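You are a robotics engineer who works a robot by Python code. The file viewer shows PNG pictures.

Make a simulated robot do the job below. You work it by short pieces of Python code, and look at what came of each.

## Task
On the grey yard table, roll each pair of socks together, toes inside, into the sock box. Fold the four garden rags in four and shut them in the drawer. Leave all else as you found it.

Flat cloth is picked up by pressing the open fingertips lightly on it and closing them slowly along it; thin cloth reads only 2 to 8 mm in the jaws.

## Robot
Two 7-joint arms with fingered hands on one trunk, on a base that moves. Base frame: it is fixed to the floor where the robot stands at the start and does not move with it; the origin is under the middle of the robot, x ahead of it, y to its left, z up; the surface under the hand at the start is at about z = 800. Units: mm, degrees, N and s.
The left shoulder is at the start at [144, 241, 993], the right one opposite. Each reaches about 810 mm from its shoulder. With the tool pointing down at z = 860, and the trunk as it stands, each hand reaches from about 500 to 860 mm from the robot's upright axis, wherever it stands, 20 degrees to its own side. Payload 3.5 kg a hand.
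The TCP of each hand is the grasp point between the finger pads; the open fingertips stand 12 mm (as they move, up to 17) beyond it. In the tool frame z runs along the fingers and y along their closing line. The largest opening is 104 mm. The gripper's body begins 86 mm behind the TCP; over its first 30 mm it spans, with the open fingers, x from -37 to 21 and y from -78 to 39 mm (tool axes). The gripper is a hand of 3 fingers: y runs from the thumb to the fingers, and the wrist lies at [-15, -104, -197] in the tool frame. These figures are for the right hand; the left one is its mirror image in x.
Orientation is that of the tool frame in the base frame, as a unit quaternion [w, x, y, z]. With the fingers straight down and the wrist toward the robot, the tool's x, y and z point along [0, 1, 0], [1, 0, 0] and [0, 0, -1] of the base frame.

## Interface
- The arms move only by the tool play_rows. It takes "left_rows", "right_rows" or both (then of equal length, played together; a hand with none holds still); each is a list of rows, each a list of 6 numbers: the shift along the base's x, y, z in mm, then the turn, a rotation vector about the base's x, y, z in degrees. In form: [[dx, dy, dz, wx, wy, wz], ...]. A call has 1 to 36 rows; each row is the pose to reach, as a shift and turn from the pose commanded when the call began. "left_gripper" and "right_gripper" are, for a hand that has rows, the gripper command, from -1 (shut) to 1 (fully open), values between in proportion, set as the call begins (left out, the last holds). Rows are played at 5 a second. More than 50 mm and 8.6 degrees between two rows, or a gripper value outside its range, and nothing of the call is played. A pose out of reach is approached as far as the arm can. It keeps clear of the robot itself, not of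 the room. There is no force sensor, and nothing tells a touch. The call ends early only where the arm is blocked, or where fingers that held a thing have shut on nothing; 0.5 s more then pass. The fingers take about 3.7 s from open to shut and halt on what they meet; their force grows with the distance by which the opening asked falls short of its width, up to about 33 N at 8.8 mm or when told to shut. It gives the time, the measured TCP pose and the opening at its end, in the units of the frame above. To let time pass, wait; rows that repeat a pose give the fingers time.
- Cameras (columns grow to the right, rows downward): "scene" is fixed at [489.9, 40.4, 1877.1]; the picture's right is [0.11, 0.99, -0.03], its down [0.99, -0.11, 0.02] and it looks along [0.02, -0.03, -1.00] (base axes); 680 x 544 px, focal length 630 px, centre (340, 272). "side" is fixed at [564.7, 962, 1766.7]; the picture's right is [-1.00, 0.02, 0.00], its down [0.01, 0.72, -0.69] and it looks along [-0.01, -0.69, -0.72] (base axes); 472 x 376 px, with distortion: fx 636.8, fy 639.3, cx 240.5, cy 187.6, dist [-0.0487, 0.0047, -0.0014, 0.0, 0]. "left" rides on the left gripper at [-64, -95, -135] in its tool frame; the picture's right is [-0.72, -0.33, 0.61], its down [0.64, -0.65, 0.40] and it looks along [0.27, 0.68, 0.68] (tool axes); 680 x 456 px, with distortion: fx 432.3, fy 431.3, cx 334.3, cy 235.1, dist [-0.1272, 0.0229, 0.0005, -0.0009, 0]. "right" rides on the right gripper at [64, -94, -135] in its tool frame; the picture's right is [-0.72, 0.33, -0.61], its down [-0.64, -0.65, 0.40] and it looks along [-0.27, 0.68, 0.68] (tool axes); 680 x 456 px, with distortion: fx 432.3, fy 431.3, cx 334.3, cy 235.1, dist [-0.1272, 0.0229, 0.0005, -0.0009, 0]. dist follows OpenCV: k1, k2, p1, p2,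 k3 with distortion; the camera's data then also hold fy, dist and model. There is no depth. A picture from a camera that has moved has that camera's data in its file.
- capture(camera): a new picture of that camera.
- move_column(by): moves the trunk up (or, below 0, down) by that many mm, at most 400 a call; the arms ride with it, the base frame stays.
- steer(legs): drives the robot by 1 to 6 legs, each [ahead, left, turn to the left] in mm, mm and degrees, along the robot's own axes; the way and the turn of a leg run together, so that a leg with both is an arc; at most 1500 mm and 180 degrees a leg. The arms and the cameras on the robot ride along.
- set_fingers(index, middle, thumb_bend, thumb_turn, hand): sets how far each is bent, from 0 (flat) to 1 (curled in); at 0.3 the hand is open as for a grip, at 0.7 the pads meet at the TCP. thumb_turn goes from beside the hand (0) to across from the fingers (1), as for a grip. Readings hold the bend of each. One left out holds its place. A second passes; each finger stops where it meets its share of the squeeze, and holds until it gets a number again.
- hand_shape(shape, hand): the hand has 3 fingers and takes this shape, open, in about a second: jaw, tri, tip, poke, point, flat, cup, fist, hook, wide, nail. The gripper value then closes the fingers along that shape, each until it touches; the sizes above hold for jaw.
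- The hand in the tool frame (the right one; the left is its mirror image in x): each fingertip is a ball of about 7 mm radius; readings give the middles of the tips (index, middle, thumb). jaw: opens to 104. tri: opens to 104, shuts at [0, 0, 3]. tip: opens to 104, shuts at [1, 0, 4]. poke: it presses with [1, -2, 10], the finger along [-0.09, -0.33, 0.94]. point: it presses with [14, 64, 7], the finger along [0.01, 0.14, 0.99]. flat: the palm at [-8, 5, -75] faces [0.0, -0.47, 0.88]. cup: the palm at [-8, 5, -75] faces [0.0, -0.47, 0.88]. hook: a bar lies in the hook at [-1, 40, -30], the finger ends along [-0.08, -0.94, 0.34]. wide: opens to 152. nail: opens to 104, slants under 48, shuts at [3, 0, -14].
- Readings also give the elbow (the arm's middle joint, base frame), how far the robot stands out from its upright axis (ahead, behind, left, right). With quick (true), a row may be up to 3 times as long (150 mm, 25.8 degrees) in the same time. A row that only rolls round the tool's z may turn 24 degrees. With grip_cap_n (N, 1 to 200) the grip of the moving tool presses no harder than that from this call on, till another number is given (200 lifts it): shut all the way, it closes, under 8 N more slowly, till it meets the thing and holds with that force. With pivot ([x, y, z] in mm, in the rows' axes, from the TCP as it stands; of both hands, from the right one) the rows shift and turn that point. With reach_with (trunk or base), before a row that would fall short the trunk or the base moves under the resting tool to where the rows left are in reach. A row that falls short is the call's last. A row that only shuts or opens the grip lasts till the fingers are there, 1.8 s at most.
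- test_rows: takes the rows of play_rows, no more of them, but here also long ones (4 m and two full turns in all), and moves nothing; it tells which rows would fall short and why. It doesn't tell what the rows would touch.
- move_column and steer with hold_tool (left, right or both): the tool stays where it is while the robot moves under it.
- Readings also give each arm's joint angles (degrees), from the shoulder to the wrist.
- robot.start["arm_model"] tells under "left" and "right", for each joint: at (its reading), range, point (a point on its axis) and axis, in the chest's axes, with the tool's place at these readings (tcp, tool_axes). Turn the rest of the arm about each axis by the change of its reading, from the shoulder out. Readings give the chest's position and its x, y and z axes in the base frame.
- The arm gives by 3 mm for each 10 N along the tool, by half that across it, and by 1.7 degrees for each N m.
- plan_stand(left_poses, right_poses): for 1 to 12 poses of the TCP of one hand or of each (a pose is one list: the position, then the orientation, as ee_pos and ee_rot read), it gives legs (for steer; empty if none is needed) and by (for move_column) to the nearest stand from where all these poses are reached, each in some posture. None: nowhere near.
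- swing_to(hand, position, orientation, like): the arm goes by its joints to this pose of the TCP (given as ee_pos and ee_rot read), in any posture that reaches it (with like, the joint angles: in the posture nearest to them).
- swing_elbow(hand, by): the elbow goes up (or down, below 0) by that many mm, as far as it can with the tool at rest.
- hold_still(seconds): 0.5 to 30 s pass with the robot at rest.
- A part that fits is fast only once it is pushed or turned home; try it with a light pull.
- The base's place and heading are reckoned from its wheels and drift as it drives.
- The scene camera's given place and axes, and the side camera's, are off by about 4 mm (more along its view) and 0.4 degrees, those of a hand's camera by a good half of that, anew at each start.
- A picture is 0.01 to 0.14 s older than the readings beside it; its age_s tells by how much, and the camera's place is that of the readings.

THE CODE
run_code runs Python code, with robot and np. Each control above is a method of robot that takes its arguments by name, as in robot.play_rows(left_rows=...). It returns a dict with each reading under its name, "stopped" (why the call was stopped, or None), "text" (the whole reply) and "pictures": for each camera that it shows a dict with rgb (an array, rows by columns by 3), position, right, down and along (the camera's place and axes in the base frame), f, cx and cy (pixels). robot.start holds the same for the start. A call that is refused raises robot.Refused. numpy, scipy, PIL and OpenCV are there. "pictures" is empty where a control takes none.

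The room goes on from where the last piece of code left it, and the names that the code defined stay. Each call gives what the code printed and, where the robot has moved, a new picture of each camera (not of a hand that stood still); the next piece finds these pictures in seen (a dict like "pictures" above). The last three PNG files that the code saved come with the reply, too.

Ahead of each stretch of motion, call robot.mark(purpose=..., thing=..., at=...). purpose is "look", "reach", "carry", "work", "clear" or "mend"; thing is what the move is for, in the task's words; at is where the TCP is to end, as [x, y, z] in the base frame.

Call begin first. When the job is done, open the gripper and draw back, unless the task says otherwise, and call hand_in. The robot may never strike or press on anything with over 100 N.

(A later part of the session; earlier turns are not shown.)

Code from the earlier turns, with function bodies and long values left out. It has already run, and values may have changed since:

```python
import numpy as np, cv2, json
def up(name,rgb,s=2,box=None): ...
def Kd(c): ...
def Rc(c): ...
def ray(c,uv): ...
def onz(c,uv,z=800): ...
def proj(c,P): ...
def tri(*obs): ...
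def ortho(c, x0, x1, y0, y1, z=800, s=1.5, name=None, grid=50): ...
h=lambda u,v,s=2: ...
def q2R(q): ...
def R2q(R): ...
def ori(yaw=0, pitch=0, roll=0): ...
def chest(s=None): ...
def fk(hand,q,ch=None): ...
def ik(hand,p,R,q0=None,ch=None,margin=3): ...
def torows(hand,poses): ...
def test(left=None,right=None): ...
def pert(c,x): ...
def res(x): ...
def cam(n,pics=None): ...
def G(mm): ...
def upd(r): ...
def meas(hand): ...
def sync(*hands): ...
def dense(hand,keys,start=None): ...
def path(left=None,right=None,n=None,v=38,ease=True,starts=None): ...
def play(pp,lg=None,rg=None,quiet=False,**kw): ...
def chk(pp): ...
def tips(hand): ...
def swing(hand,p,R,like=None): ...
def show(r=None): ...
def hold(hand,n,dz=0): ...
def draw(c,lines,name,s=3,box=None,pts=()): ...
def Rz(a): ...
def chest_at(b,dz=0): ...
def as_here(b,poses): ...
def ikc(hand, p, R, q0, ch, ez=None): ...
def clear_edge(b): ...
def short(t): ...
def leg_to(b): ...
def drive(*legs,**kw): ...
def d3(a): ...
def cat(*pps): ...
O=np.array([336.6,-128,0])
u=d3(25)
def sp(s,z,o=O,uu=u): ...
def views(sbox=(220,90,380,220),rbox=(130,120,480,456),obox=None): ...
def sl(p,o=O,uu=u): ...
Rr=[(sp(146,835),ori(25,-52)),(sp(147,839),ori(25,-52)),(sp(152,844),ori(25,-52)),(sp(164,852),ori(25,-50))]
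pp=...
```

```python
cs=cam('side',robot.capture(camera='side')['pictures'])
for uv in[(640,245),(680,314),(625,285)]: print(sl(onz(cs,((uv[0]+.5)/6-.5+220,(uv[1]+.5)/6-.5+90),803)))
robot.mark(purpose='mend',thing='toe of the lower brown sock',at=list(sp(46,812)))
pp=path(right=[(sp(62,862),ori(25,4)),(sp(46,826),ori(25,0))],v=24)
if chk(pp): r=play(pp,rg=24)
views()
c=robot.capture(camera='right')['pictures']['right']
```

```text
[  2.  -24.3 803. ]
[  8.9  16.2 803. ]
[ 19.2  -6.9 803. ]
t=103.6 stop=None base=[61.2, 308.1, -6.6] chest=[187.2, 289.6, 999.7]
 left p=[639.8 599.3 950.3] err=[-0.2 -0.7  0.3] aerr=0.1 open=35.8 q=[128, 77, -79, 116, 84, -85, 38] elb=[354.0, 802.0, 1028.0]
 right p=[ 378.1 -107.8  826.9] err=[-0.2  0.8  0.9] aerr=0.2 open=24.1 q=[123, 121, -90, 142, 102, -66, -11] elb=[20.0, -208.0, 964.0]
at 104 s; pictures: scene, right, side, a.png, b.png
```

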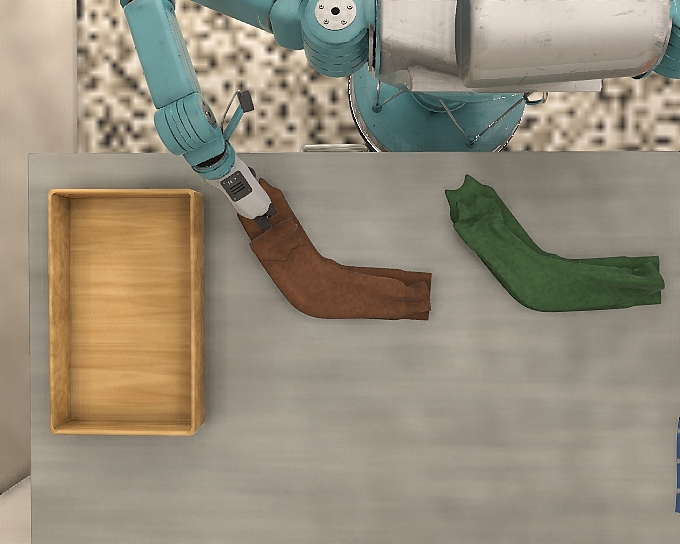

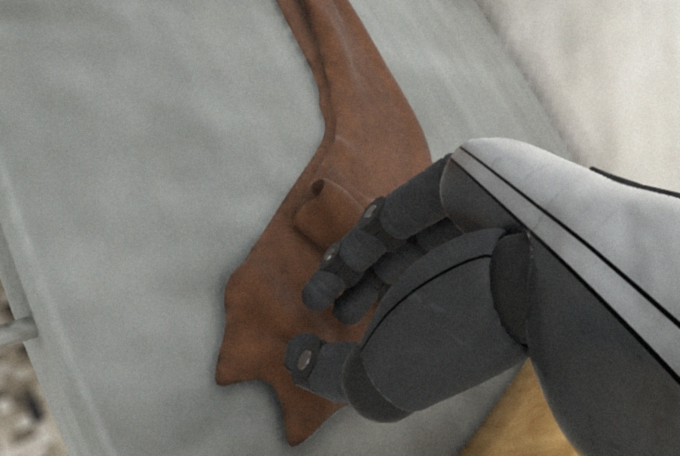

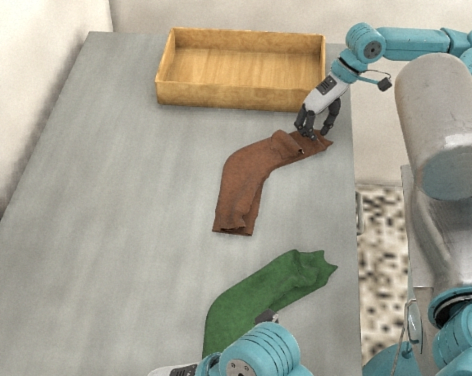

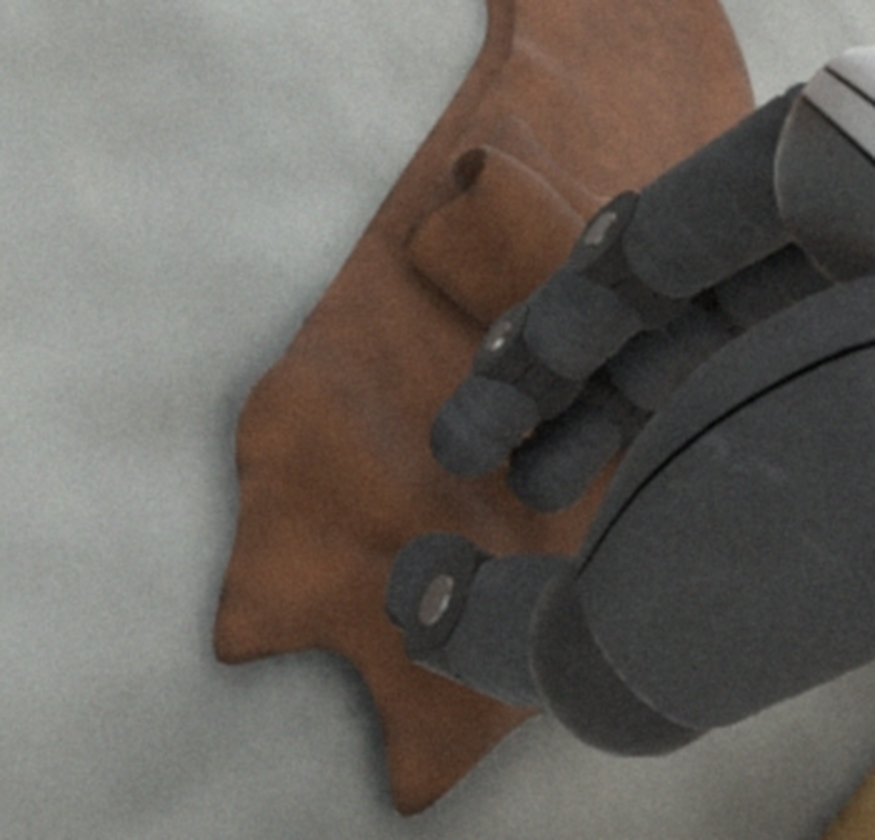

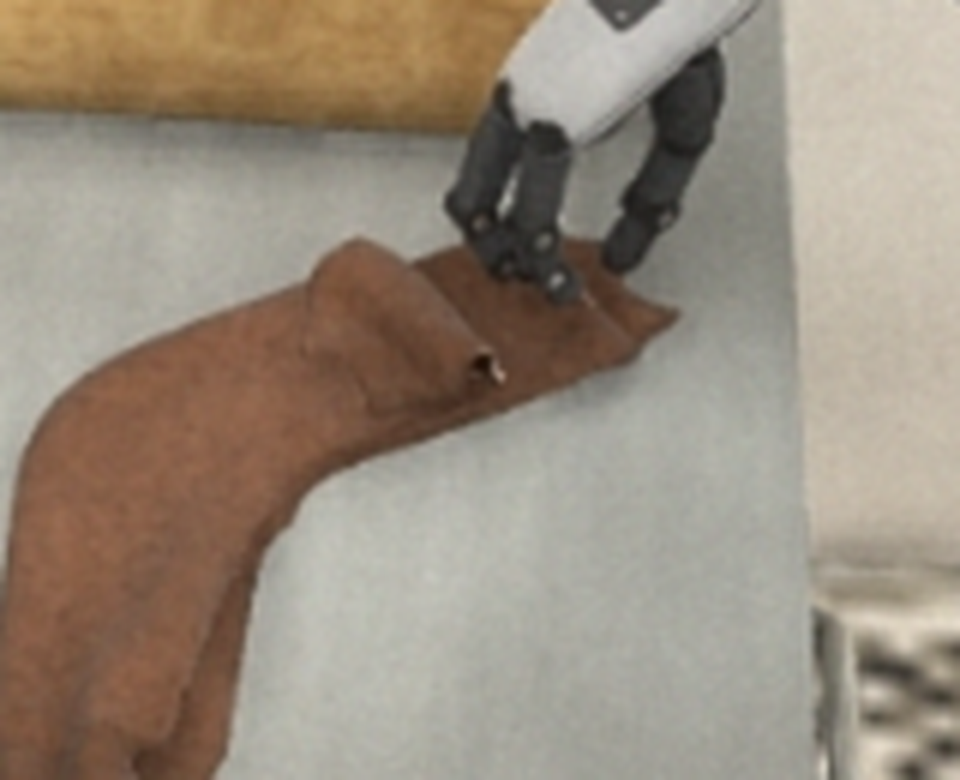

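```python
for uv in[(218,384),(292,446),(268,384)]: print(sl(onz(c,uv,803)))
nl=np.array([-u[1],u[0],0])
def spl(s,l,z): return sp(s,z)+nl*l
pp=path(right=[(spl(39,-4,819),ori(25,0)),(spl(39,-4,812),ori(25,0))],n=3,ease=False)
r=play(pp,quiet=True)
Rr=[(spl(39+10*min(1,k/5),-4,811.2),ori(25,1)) for k in range(1,7)]
r=play({'right':Rr},rg=0);print([sl(t) for t in tips('right')])
robot.mark(purpose='work',thing='roll the brown socks',at=list(sp(180,828)))
pp=path(right=[(spl(53,-4,828),ori(25,0)),(spl(72,-4,850),ori(25,-10)),(spl(110,-4,860),ori(25,-26)),(spl(150,-3,850),ori(25,-40)),(spl(180,-2,829),ori(25,-47))],v=22)
if chk(pp): r=play(pp)
views(obox=(300,620,-200,200))
```

```text
[  8.8  17.1 803. ]
[  4.7 -22.8 803. ]
[ 20.7  -1.4 803. ]
t=106.4 stop=None base=[61.2, 308.1, -6.6] chest=[187.2, 289.9, 999.7]
 left p=[639.8 599.6 950. ] err=[-0.2 -0.4 -0. ] aerr=0.1 open=35.8 q=[128, 77, -79, 116, 84, -85, 38] elb=[354.0, 802.0, 1028.0]
 right p=[ 383.4 -110.5  813.7] err=[0.7 0.4 2.5] aerr=0.3 open=0.0 q=[122, 122, -93, 141, 100, -62, -13] elb=[18.0, -207.0, 965.0]
[array([ 55.3,   2. , 809.5]), array([ 52.4, -14.9, 809.6]), array([ 40.5,  -3.9, 808.4])]
t=110.1 stop=None base=[61.2, 308.1, -6.6] chest=[186.8, 289.6, 1000.5]
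 left p=[639.8 599.1 950.4] err=[-0.2 -0.9  0.4] aerr=0.1 open=35.8 q=[128, 77, -79, 116, 84, -85, 38] elb=[354.0, 802.0, 1028.0]
 right p=[501.  -53.4 829. ] err=[0.4 0.3 0. ] aerr=0.2 open=0.0 q=[116, 54, -89, 103, 98, -104, 18] elb=[349.0, -201.0, 1014.0]
at 111 s; pictures: scene, right, side, a.png, b.png, c.png
```

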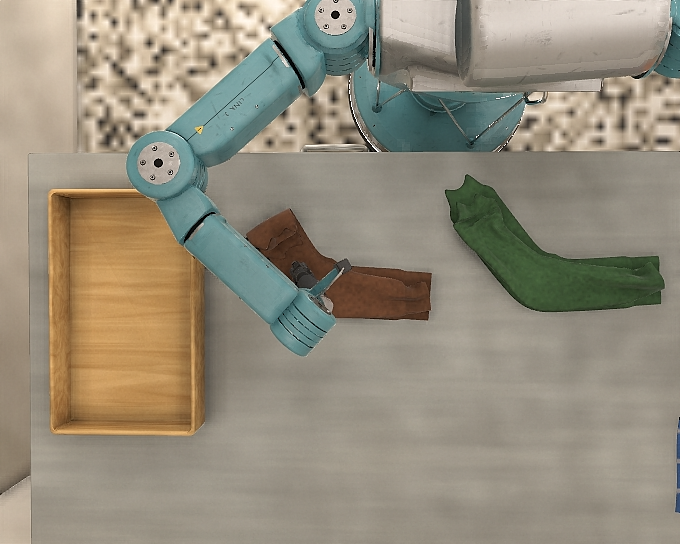

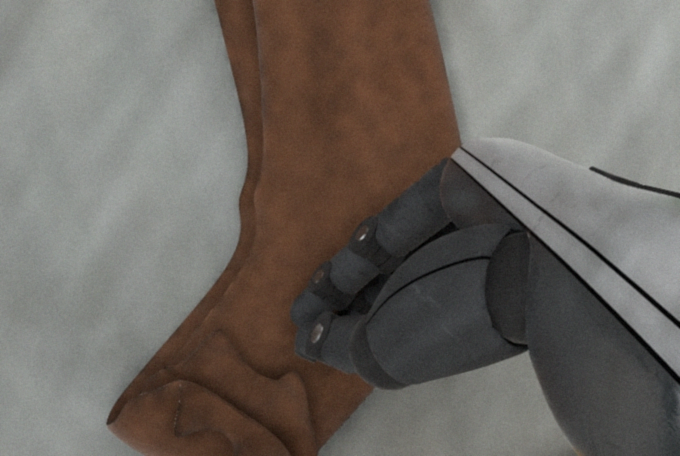

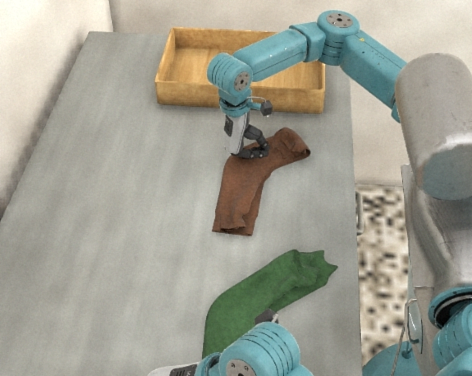

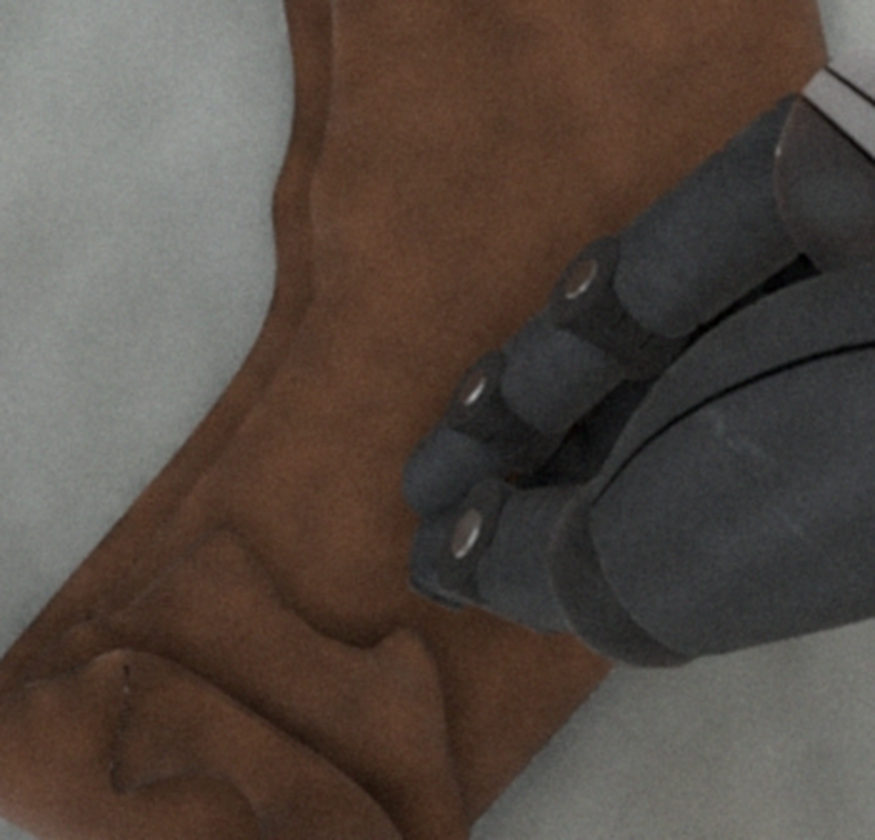

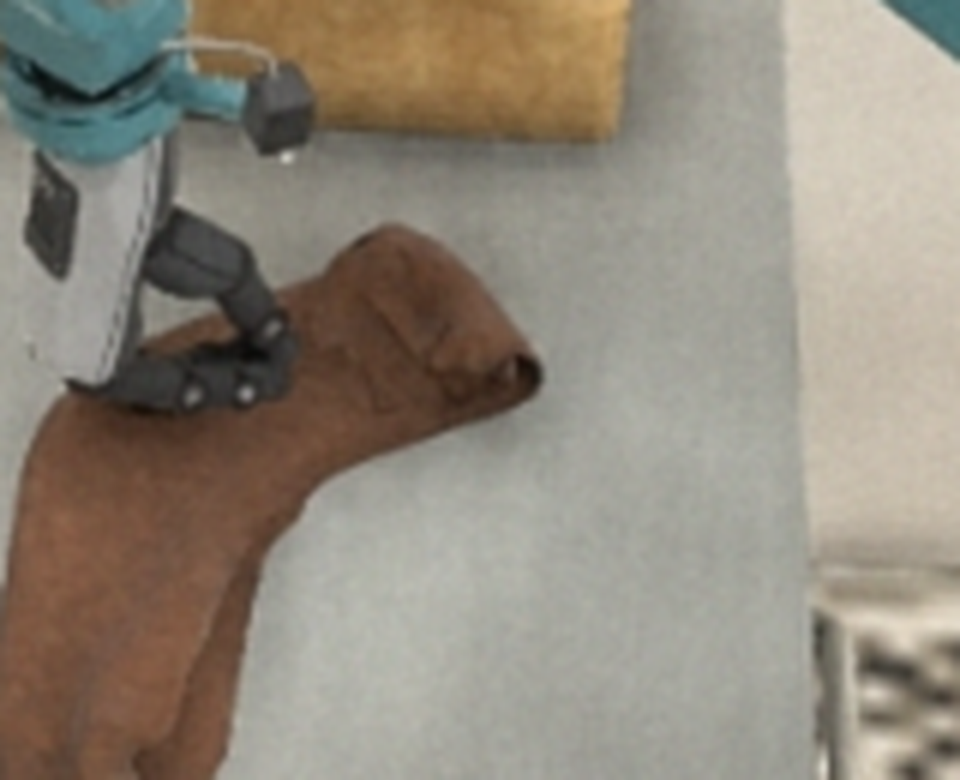

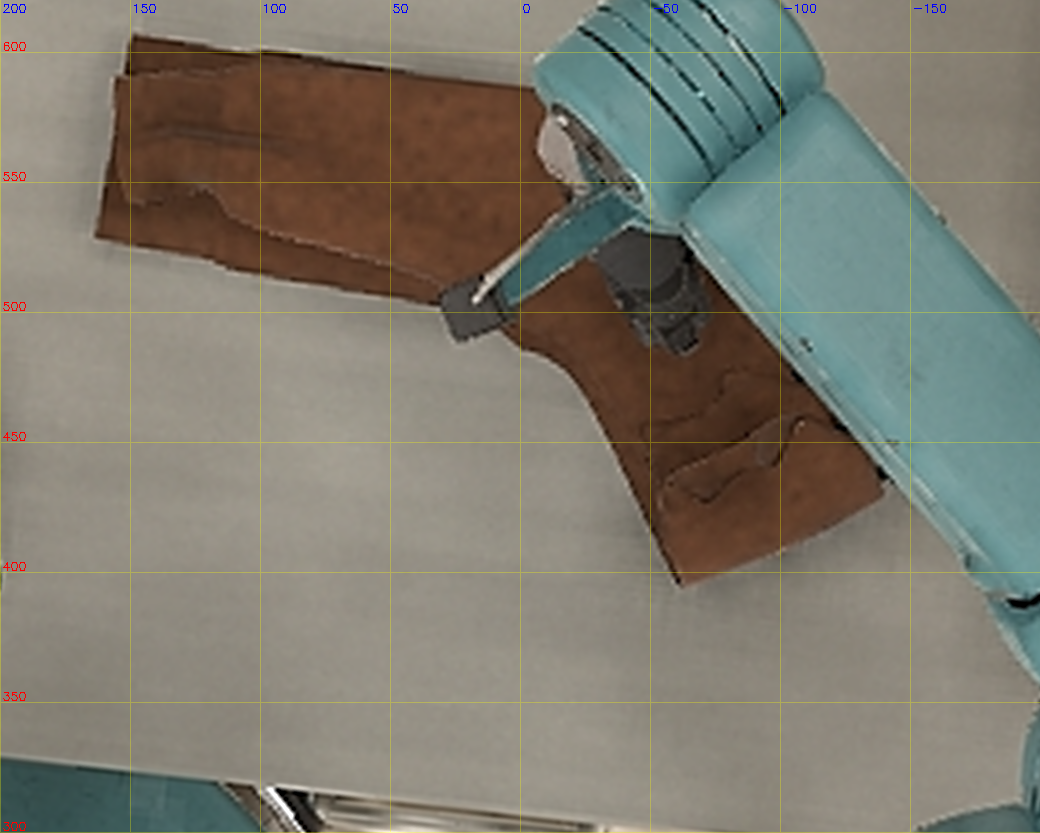

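```python
robot.mark(purpose='reach',thing='rolled end of the brown socks',at=list(sp(91,821)))
pp=path(right=[(spl(180,-2,860),ori(25,-38)),(spl(135,-3,885),ori(25,-8)),(spl(94,-4,866),ori(25,18)),(spl(90,-4,848),ori(25,22))],v=40)
if chk(pp): r=play(pp,rg=38)
views()
```

```text
t=113.3 stop=None base=[61.2, 308.1, -6.6] chest=[187.4, 289.6, 999.1]
 left p=[639.7 599.2 950.3] err=[-0.3 -0.8  0.3] aerr=0.1 open=35.8 q=[129, 77, -79, 116, 84, -85, 38] elb=[355.0, 802.0, 1027.0]
 right p=[420.2 -93.5 848.4] err=[0.3 0.1 0.4] aerr=0.4 open=38.4 q=[124, 128, -97, 142, 110, -42, -26] elb=[-6.0, -188.0, 951.0]
at 113 s; pictures: scene, right, side, a.png, b.png
```

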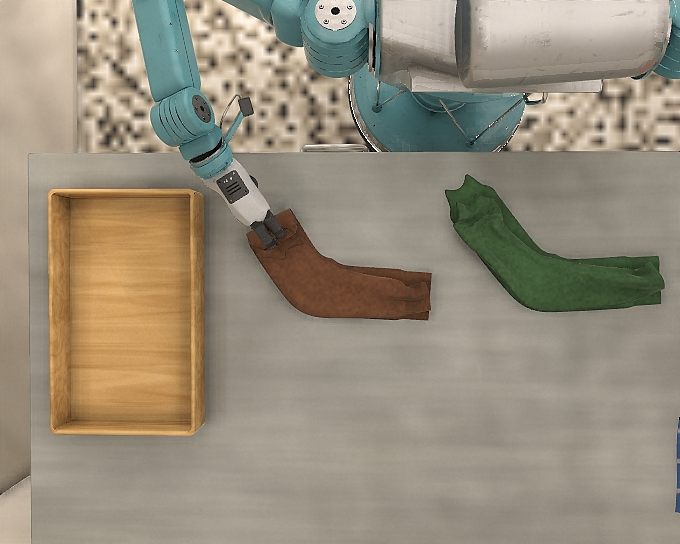

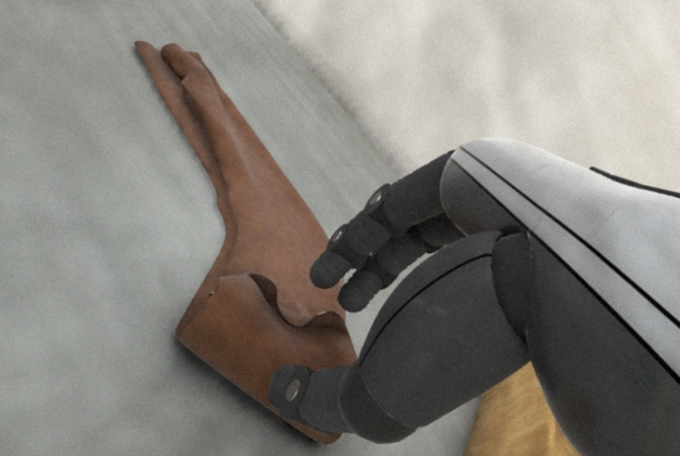

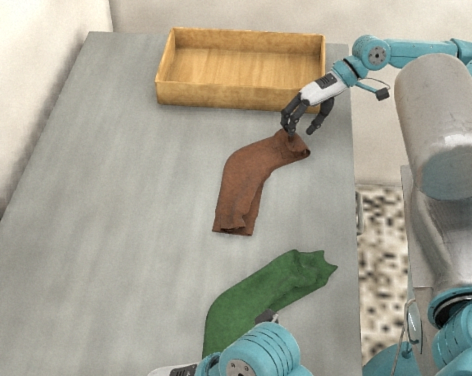

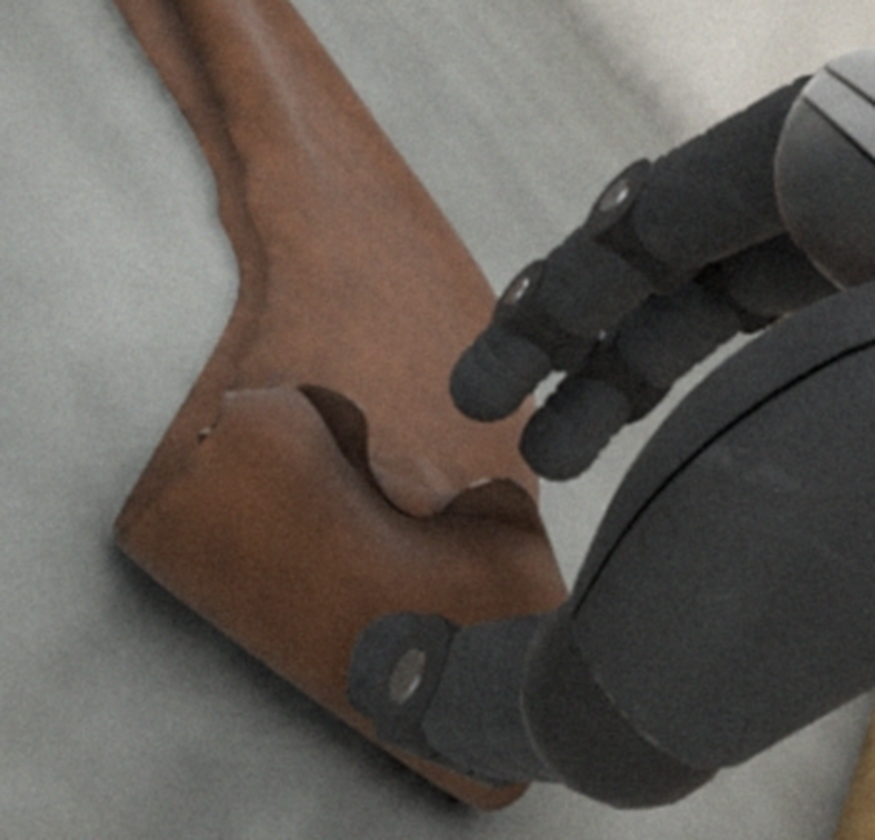

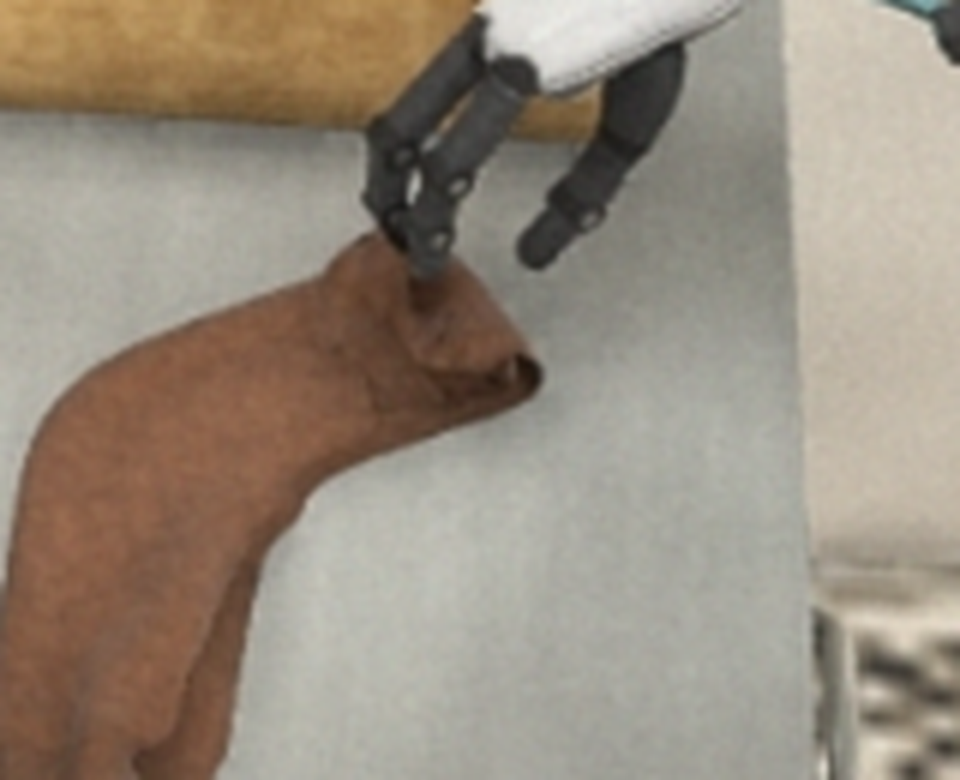

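```python
def by_tips(T,F,yaw,o=O,l=0,uu=None):
    # pose from thumb centre T=(s,z) and finger centre F=(s,z)
    uu=d3(yaw) if uu is None else uu;n_=np.array([-uu[1],uu[0],0])
    T=np.array(T,float);F=np.array(F,float);d=F-T;pt=np.degrees(np.arctan2(d[1],d[0]))
    m=(T+F)/2-3.5*np.array([np.sin(np.radians(pt)),-np.cos(np.radians(pt))])
    return (o+uu*m[0]+n_*l+[0,0,m[1]],ori(yaw,pt))
pp=path(right=[by_tips((65,808.5),(114,828),25,l=-4)],n=4)
cl=[by_tips((65+24*k/5,808.3),(114,828-4*k/5),25,l=-4) for k in range(1,6)]
cl+=[cl[-1]]*2
if chk(cat(pp,{'right':cl})):
    r=play(pp);print([sl(t) for t in tips('right')])
    r=play({'right':cl},rg=0,grip_cap_n=20);print([sl(t) for t in tips('right')])
views()
```

```text
t=114.4 stop=None base=[61.2, 308.1, -6.6] chest=[188.1, 289.5, 998.1]
 left p=[640.  599.2 950.2] err=[ 0.  -0.8  0.2] aerr=0.1 open=35.8 q=[129, 77, -79, 116, 84, -85, 38] elb=[355.0, 802.0, 1027.0]
 right p=[419.1 -94.4 822.2] err=[ 0.9 -0.1  0.7] aerr=0.3 open=38.4 q=[124, 128, -103, 141, 108, -40, -29] elb=[-8.0, -185.0, 946.0]
[array([114.9,   1.8, 827.8]), array([114. , -15.4, 828.5]), array([ 65. ,  -5. , 810.5])]
t=116.3 stop=None base=[61.2, 308.1, -6.6] chest=[187.8, 289.7, 998.2]
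 left p=[639.8 599.4 950.3] err=[-0.2 -0.6  0.3] aerr=0.1 open=35.8 q=[129, 77, -79, 116, 84, -85, 38] elb=[355.0, 802.0, 1027.0]
 right p=[429.3 -89.1 820.5] err=[0.7 0.4 1.4] aerr=0.1 open=0.0 q=[131, 133, -114, 140, 114, -34, -43] elb=[-18.0, -168.0, 915.0]
[array([106.2,   2.6, 819.5]), array([107.6, -15.3, 818.5]), array([ 91.9,  -3.8, 810.5])]
at 118 s; pictures: scene, right, side, a.png, b.png
```

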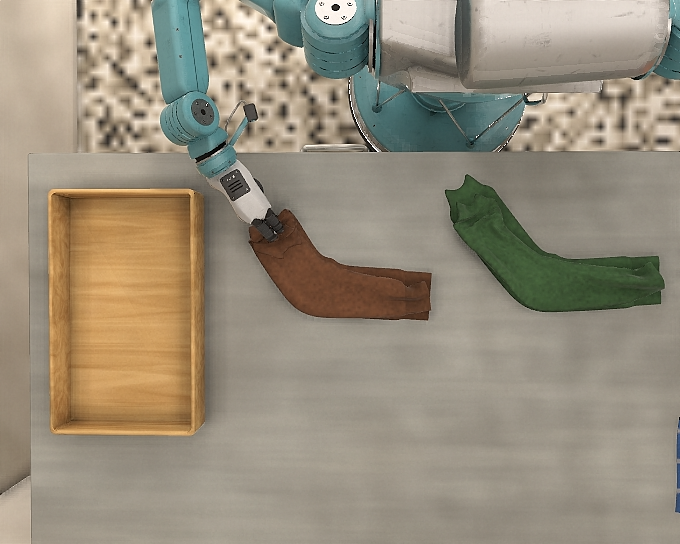

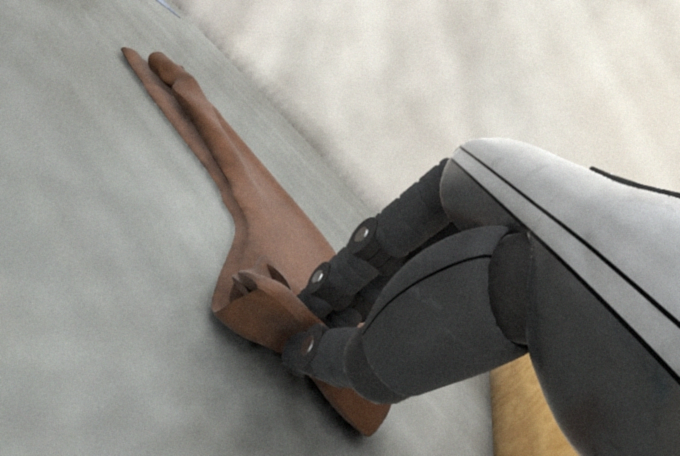

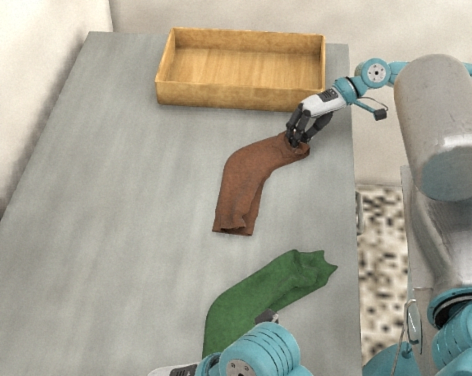

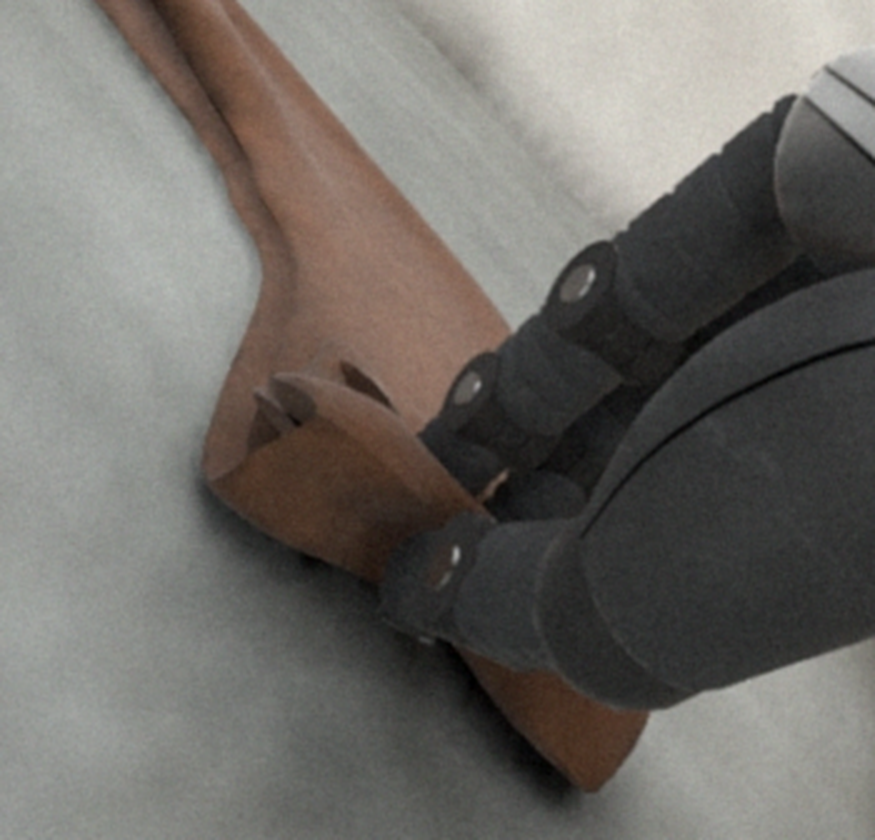

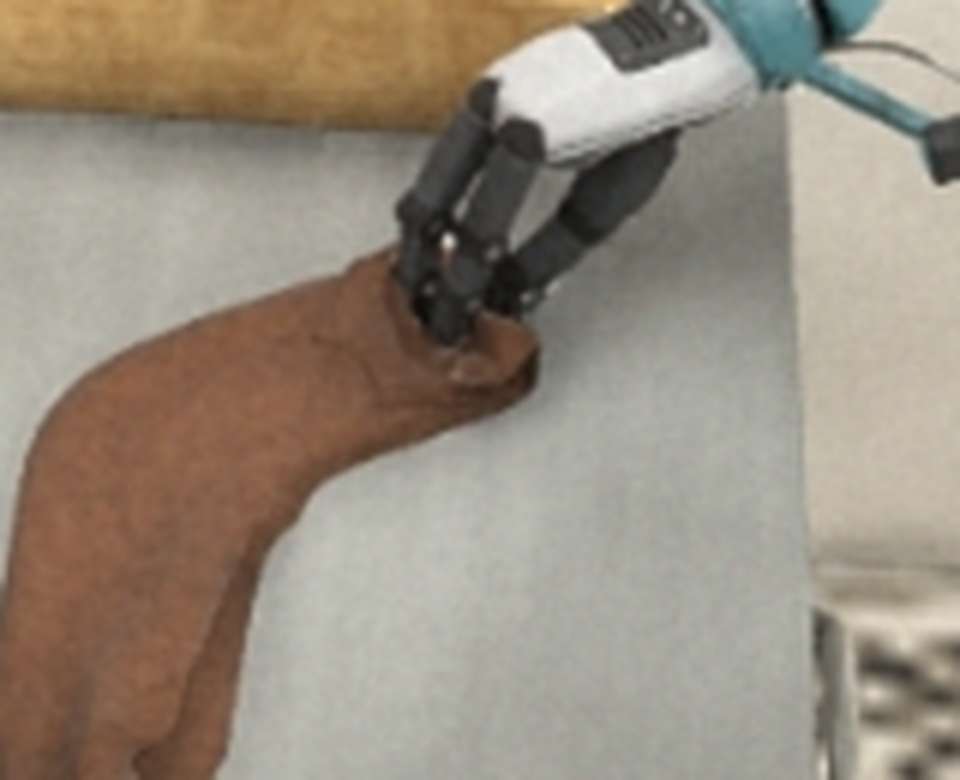

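```python
robot.mark(purpose='work',thing='roll the brown socks',at=list(sp(168,836)))
pp=path(right=[(spl(104,-4,838),ori(25,18)),(spl(118,-4,856),ori(25,-8))],v=32)
if chk(pp): r=play(pp)
views()
```

```text
t=121.4 stop=None base=[61.2, 308.1, -6.6] chest=[187.9, 289.5, 998.2]
 left p=[639.8 599.2 950.3] err=[-0.2 -0.8  0.3] aerr=0.1 open=35.8 q=[129, 77, -79, 116, 84, -85, 38] elb=[355.0, 802.0, 1027.0]
 right p=[445.6 -81.3 856.6] err=[0.4 0.5 0.6] aerr=0.2 open=0.0 q=[115, 96, -76, 134, 98, -74, 8] elb=[142.0, -252.0, 998.0]
at 121 s; pictures: scene, right, side, a.png, b.png
```

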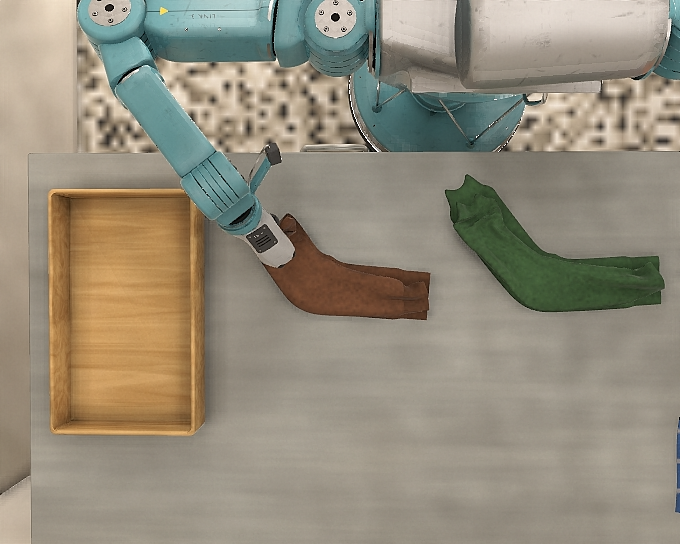

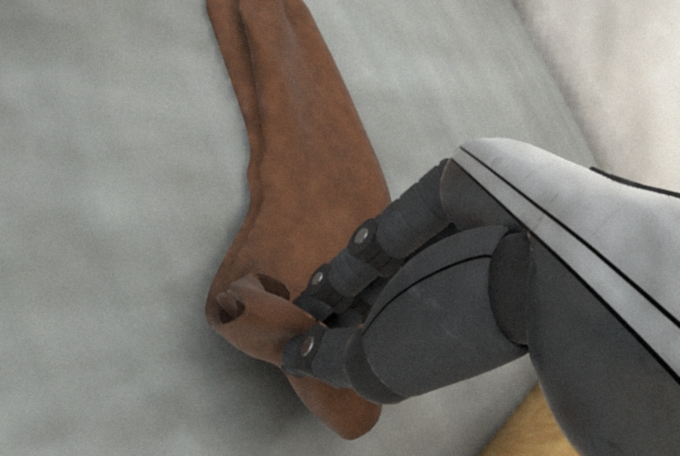

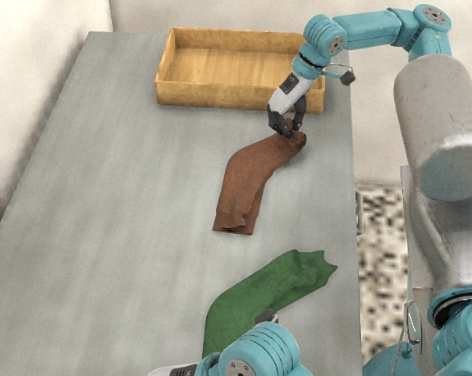

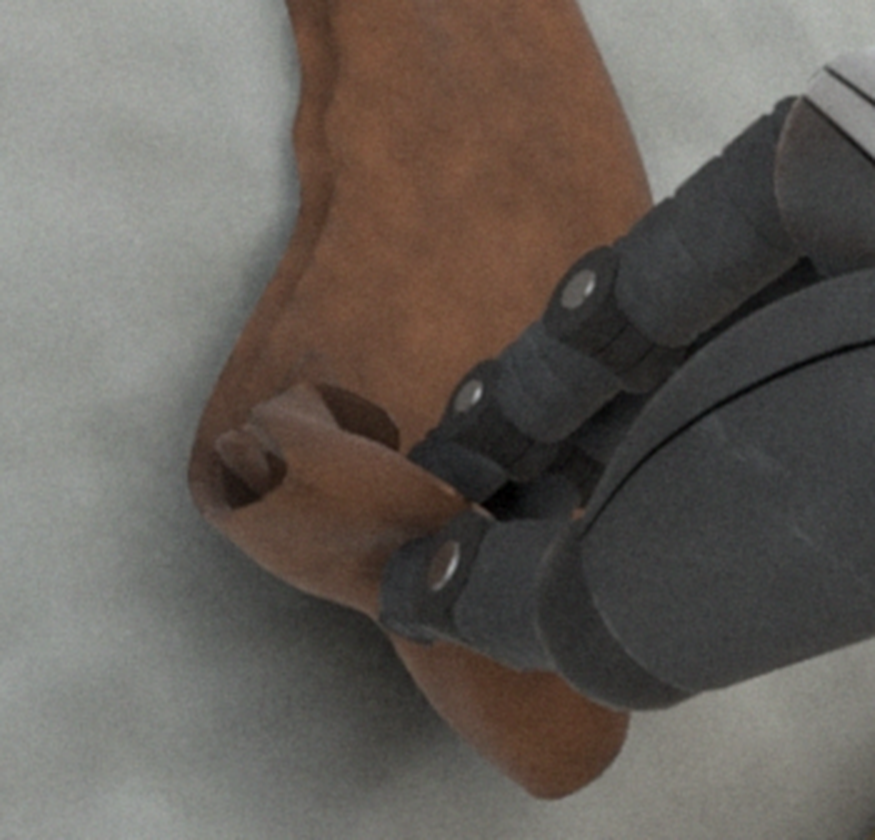

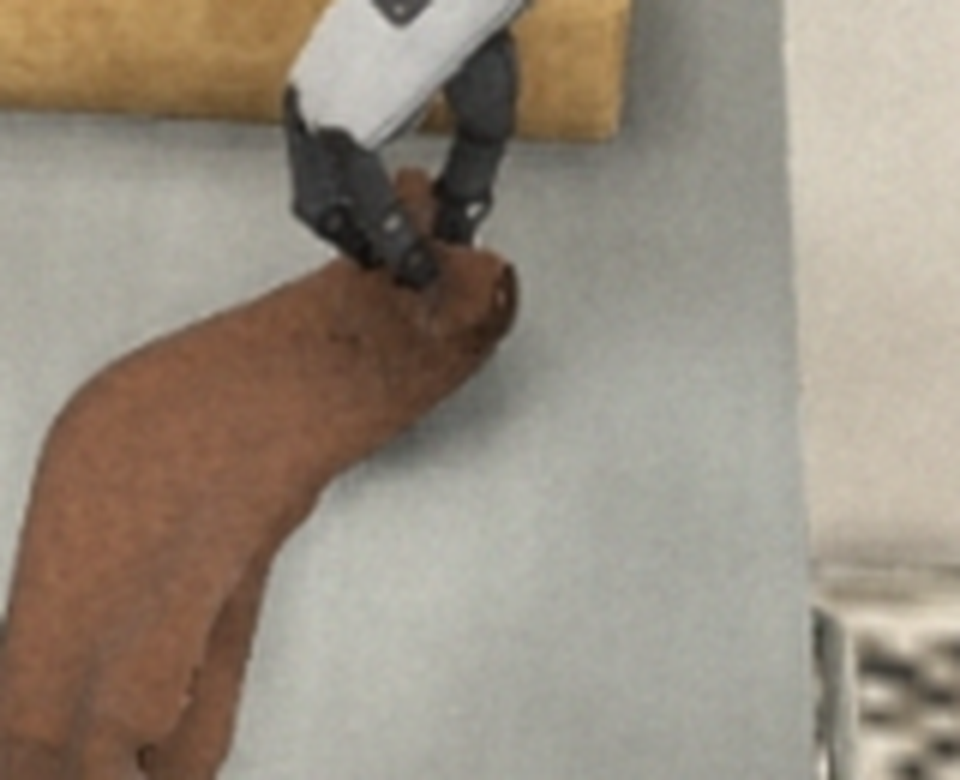

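```python
pp=path(right=[(spl(142,-4,865),ori(25,-30)),(spl(167,-3,856),ori(25,-45)),(spl(183,-2,832),ori(25,-54))],v=28)
if chk(pp): r=play(pp)
views(obox=(300,620,-200,200))
```

```text
t=124.0 stop=None base=[61.2, 308.1, -6.6] chest=[187.8, 289.6, 998.9]
 left p=[640.  599.2 949.8] err=[ 0.  -0.8 -0.2] aerr=0.2 open=35.8 q=[129, 77, -79, 116, 84, -85, 38] elb=[355.0, 802.0, 1027.0]
 right p=[503.8 -51.5 831.7] err=[ 0.5  1.  -0.3] aerr=0.1 open=0.0 q=[120, 49, -96, 97, 101, -107, 16] elb=[369.0, -185.0, 1026.0]
at 125 s; pictures: scene, right, side, a.png, b.png, c.png
```

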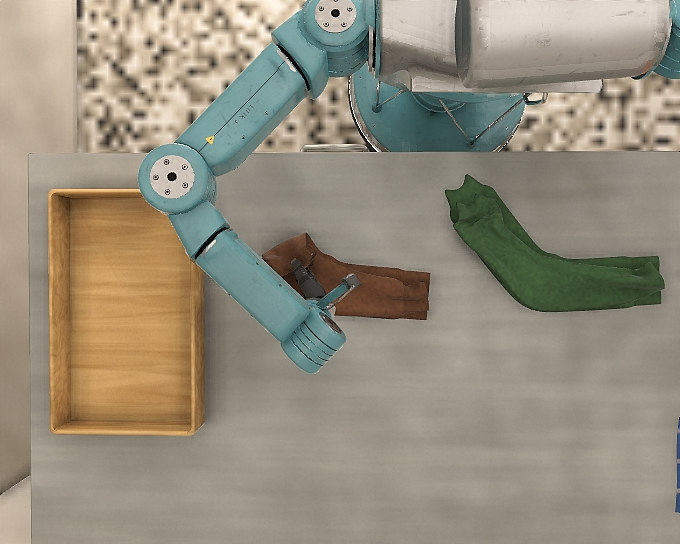

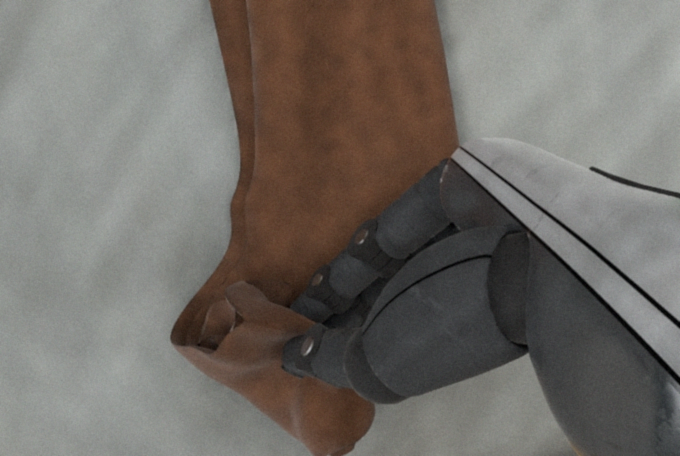

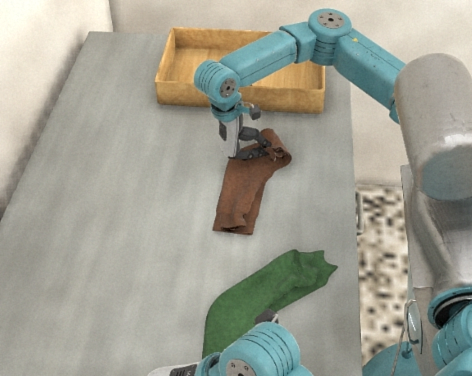

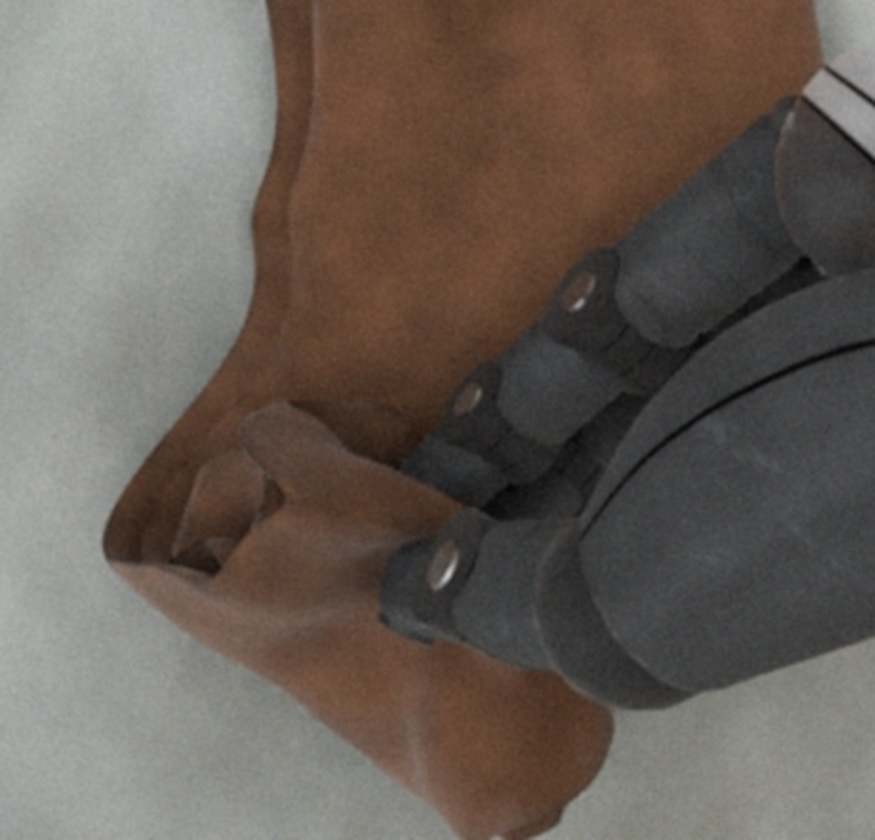

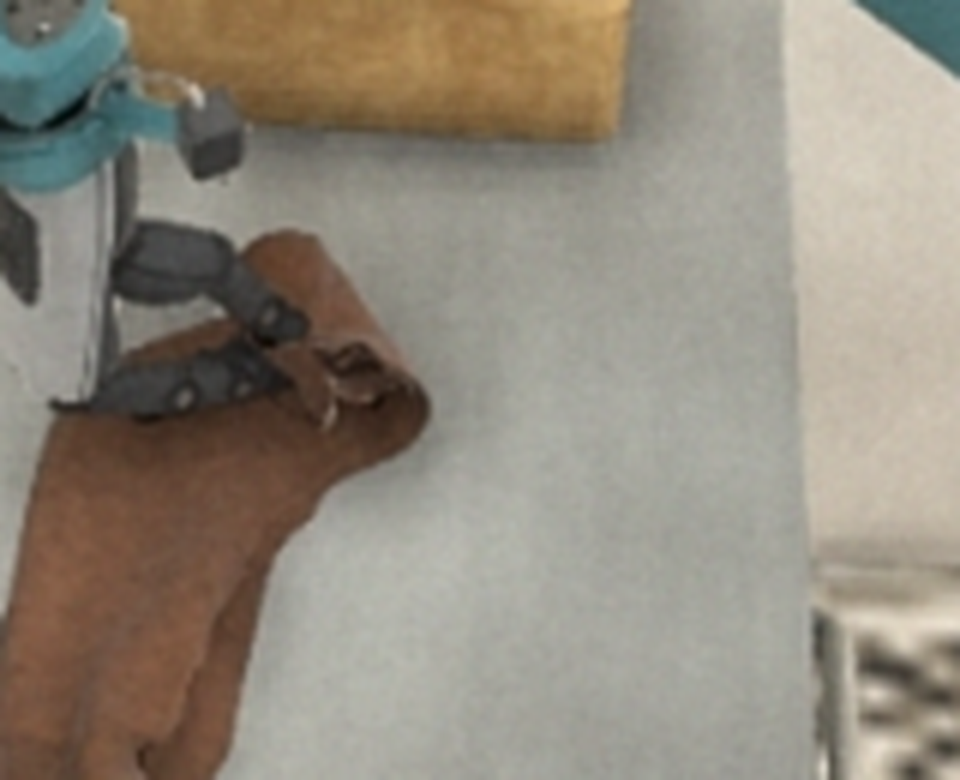

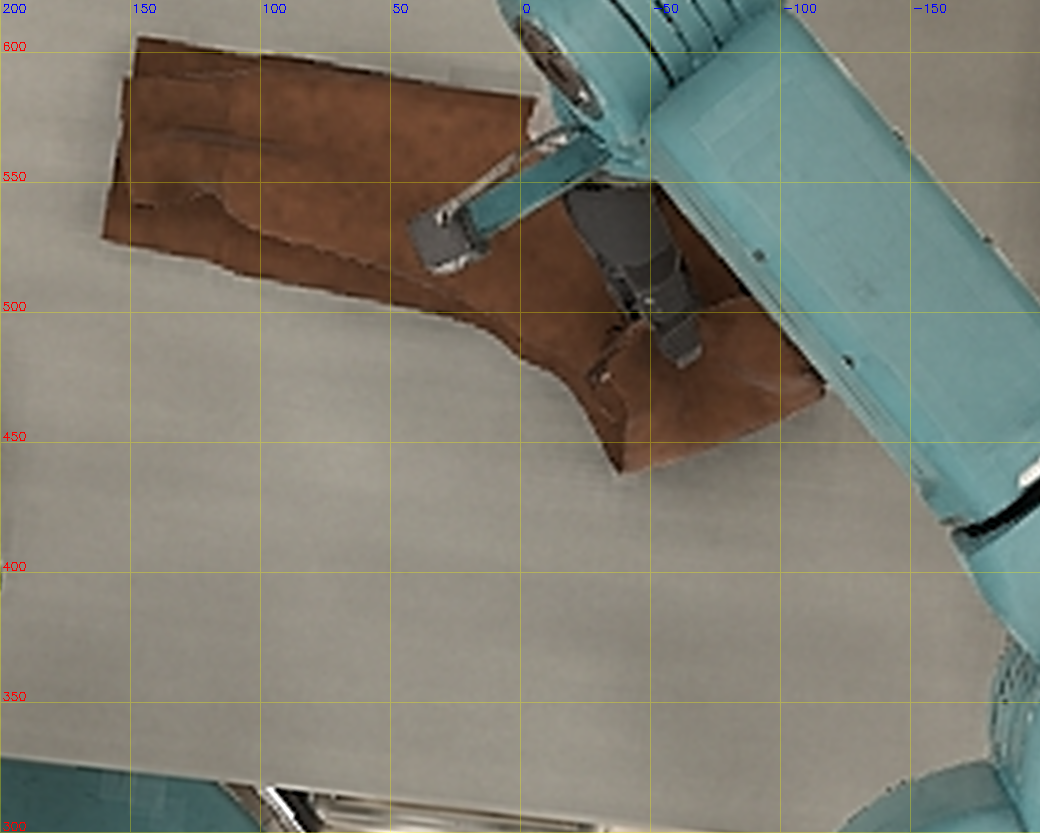

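```python
Rr=[(spl(184,-2,834),ori(25,-54)),(spl(186,-2,835),ori(25,-52)),(spl(192,-2,834),ori(25,-46)),(spl(200,-2,832),ori(25,-39)),(spl(210,-2,830),ori(25,-32)),(spl(218,-2,830),ori(25,-26))]
r=play({'right':Rr},rg=16,quiet=True)
robot.mark(purpose='reach',thing='rolled end of the brown socks',at=list(sp(150,822)))
pp=path(right=[(spl(220,-2,858),ori(26,-20)),(spl(185,-2,882),ori(28,2)),(spl(155,-2,872),ori(30,18))],v=40)
if chk(pp): r=play(pp,rg=62)
views(obox=(300,620,-200,200))
```

```text
t=129.1 stop=None base=[61.2, 308.1, -6.6] chest=[187.5, 289.6, 999.2]
 left p=[639.9 599.3 950.2] err=[-0.1 -0.7  0.2] aerr=0.1 open=35.8 q=[129, 77, -79, 116, 84, -85, 38] elb=[355.0, 802.0, 1027.0]
 right p=[478.3 -64.1 873. ] err=[0.4 0.2 1. ] aerr=0.5 open=63.6 q=[119, 108, -89, 137, 103, -44, -9] elb=[82.0, -238.0, 983.0]
at 129 s; pictures: scene, right, side, a.png, b.png, c.png
```

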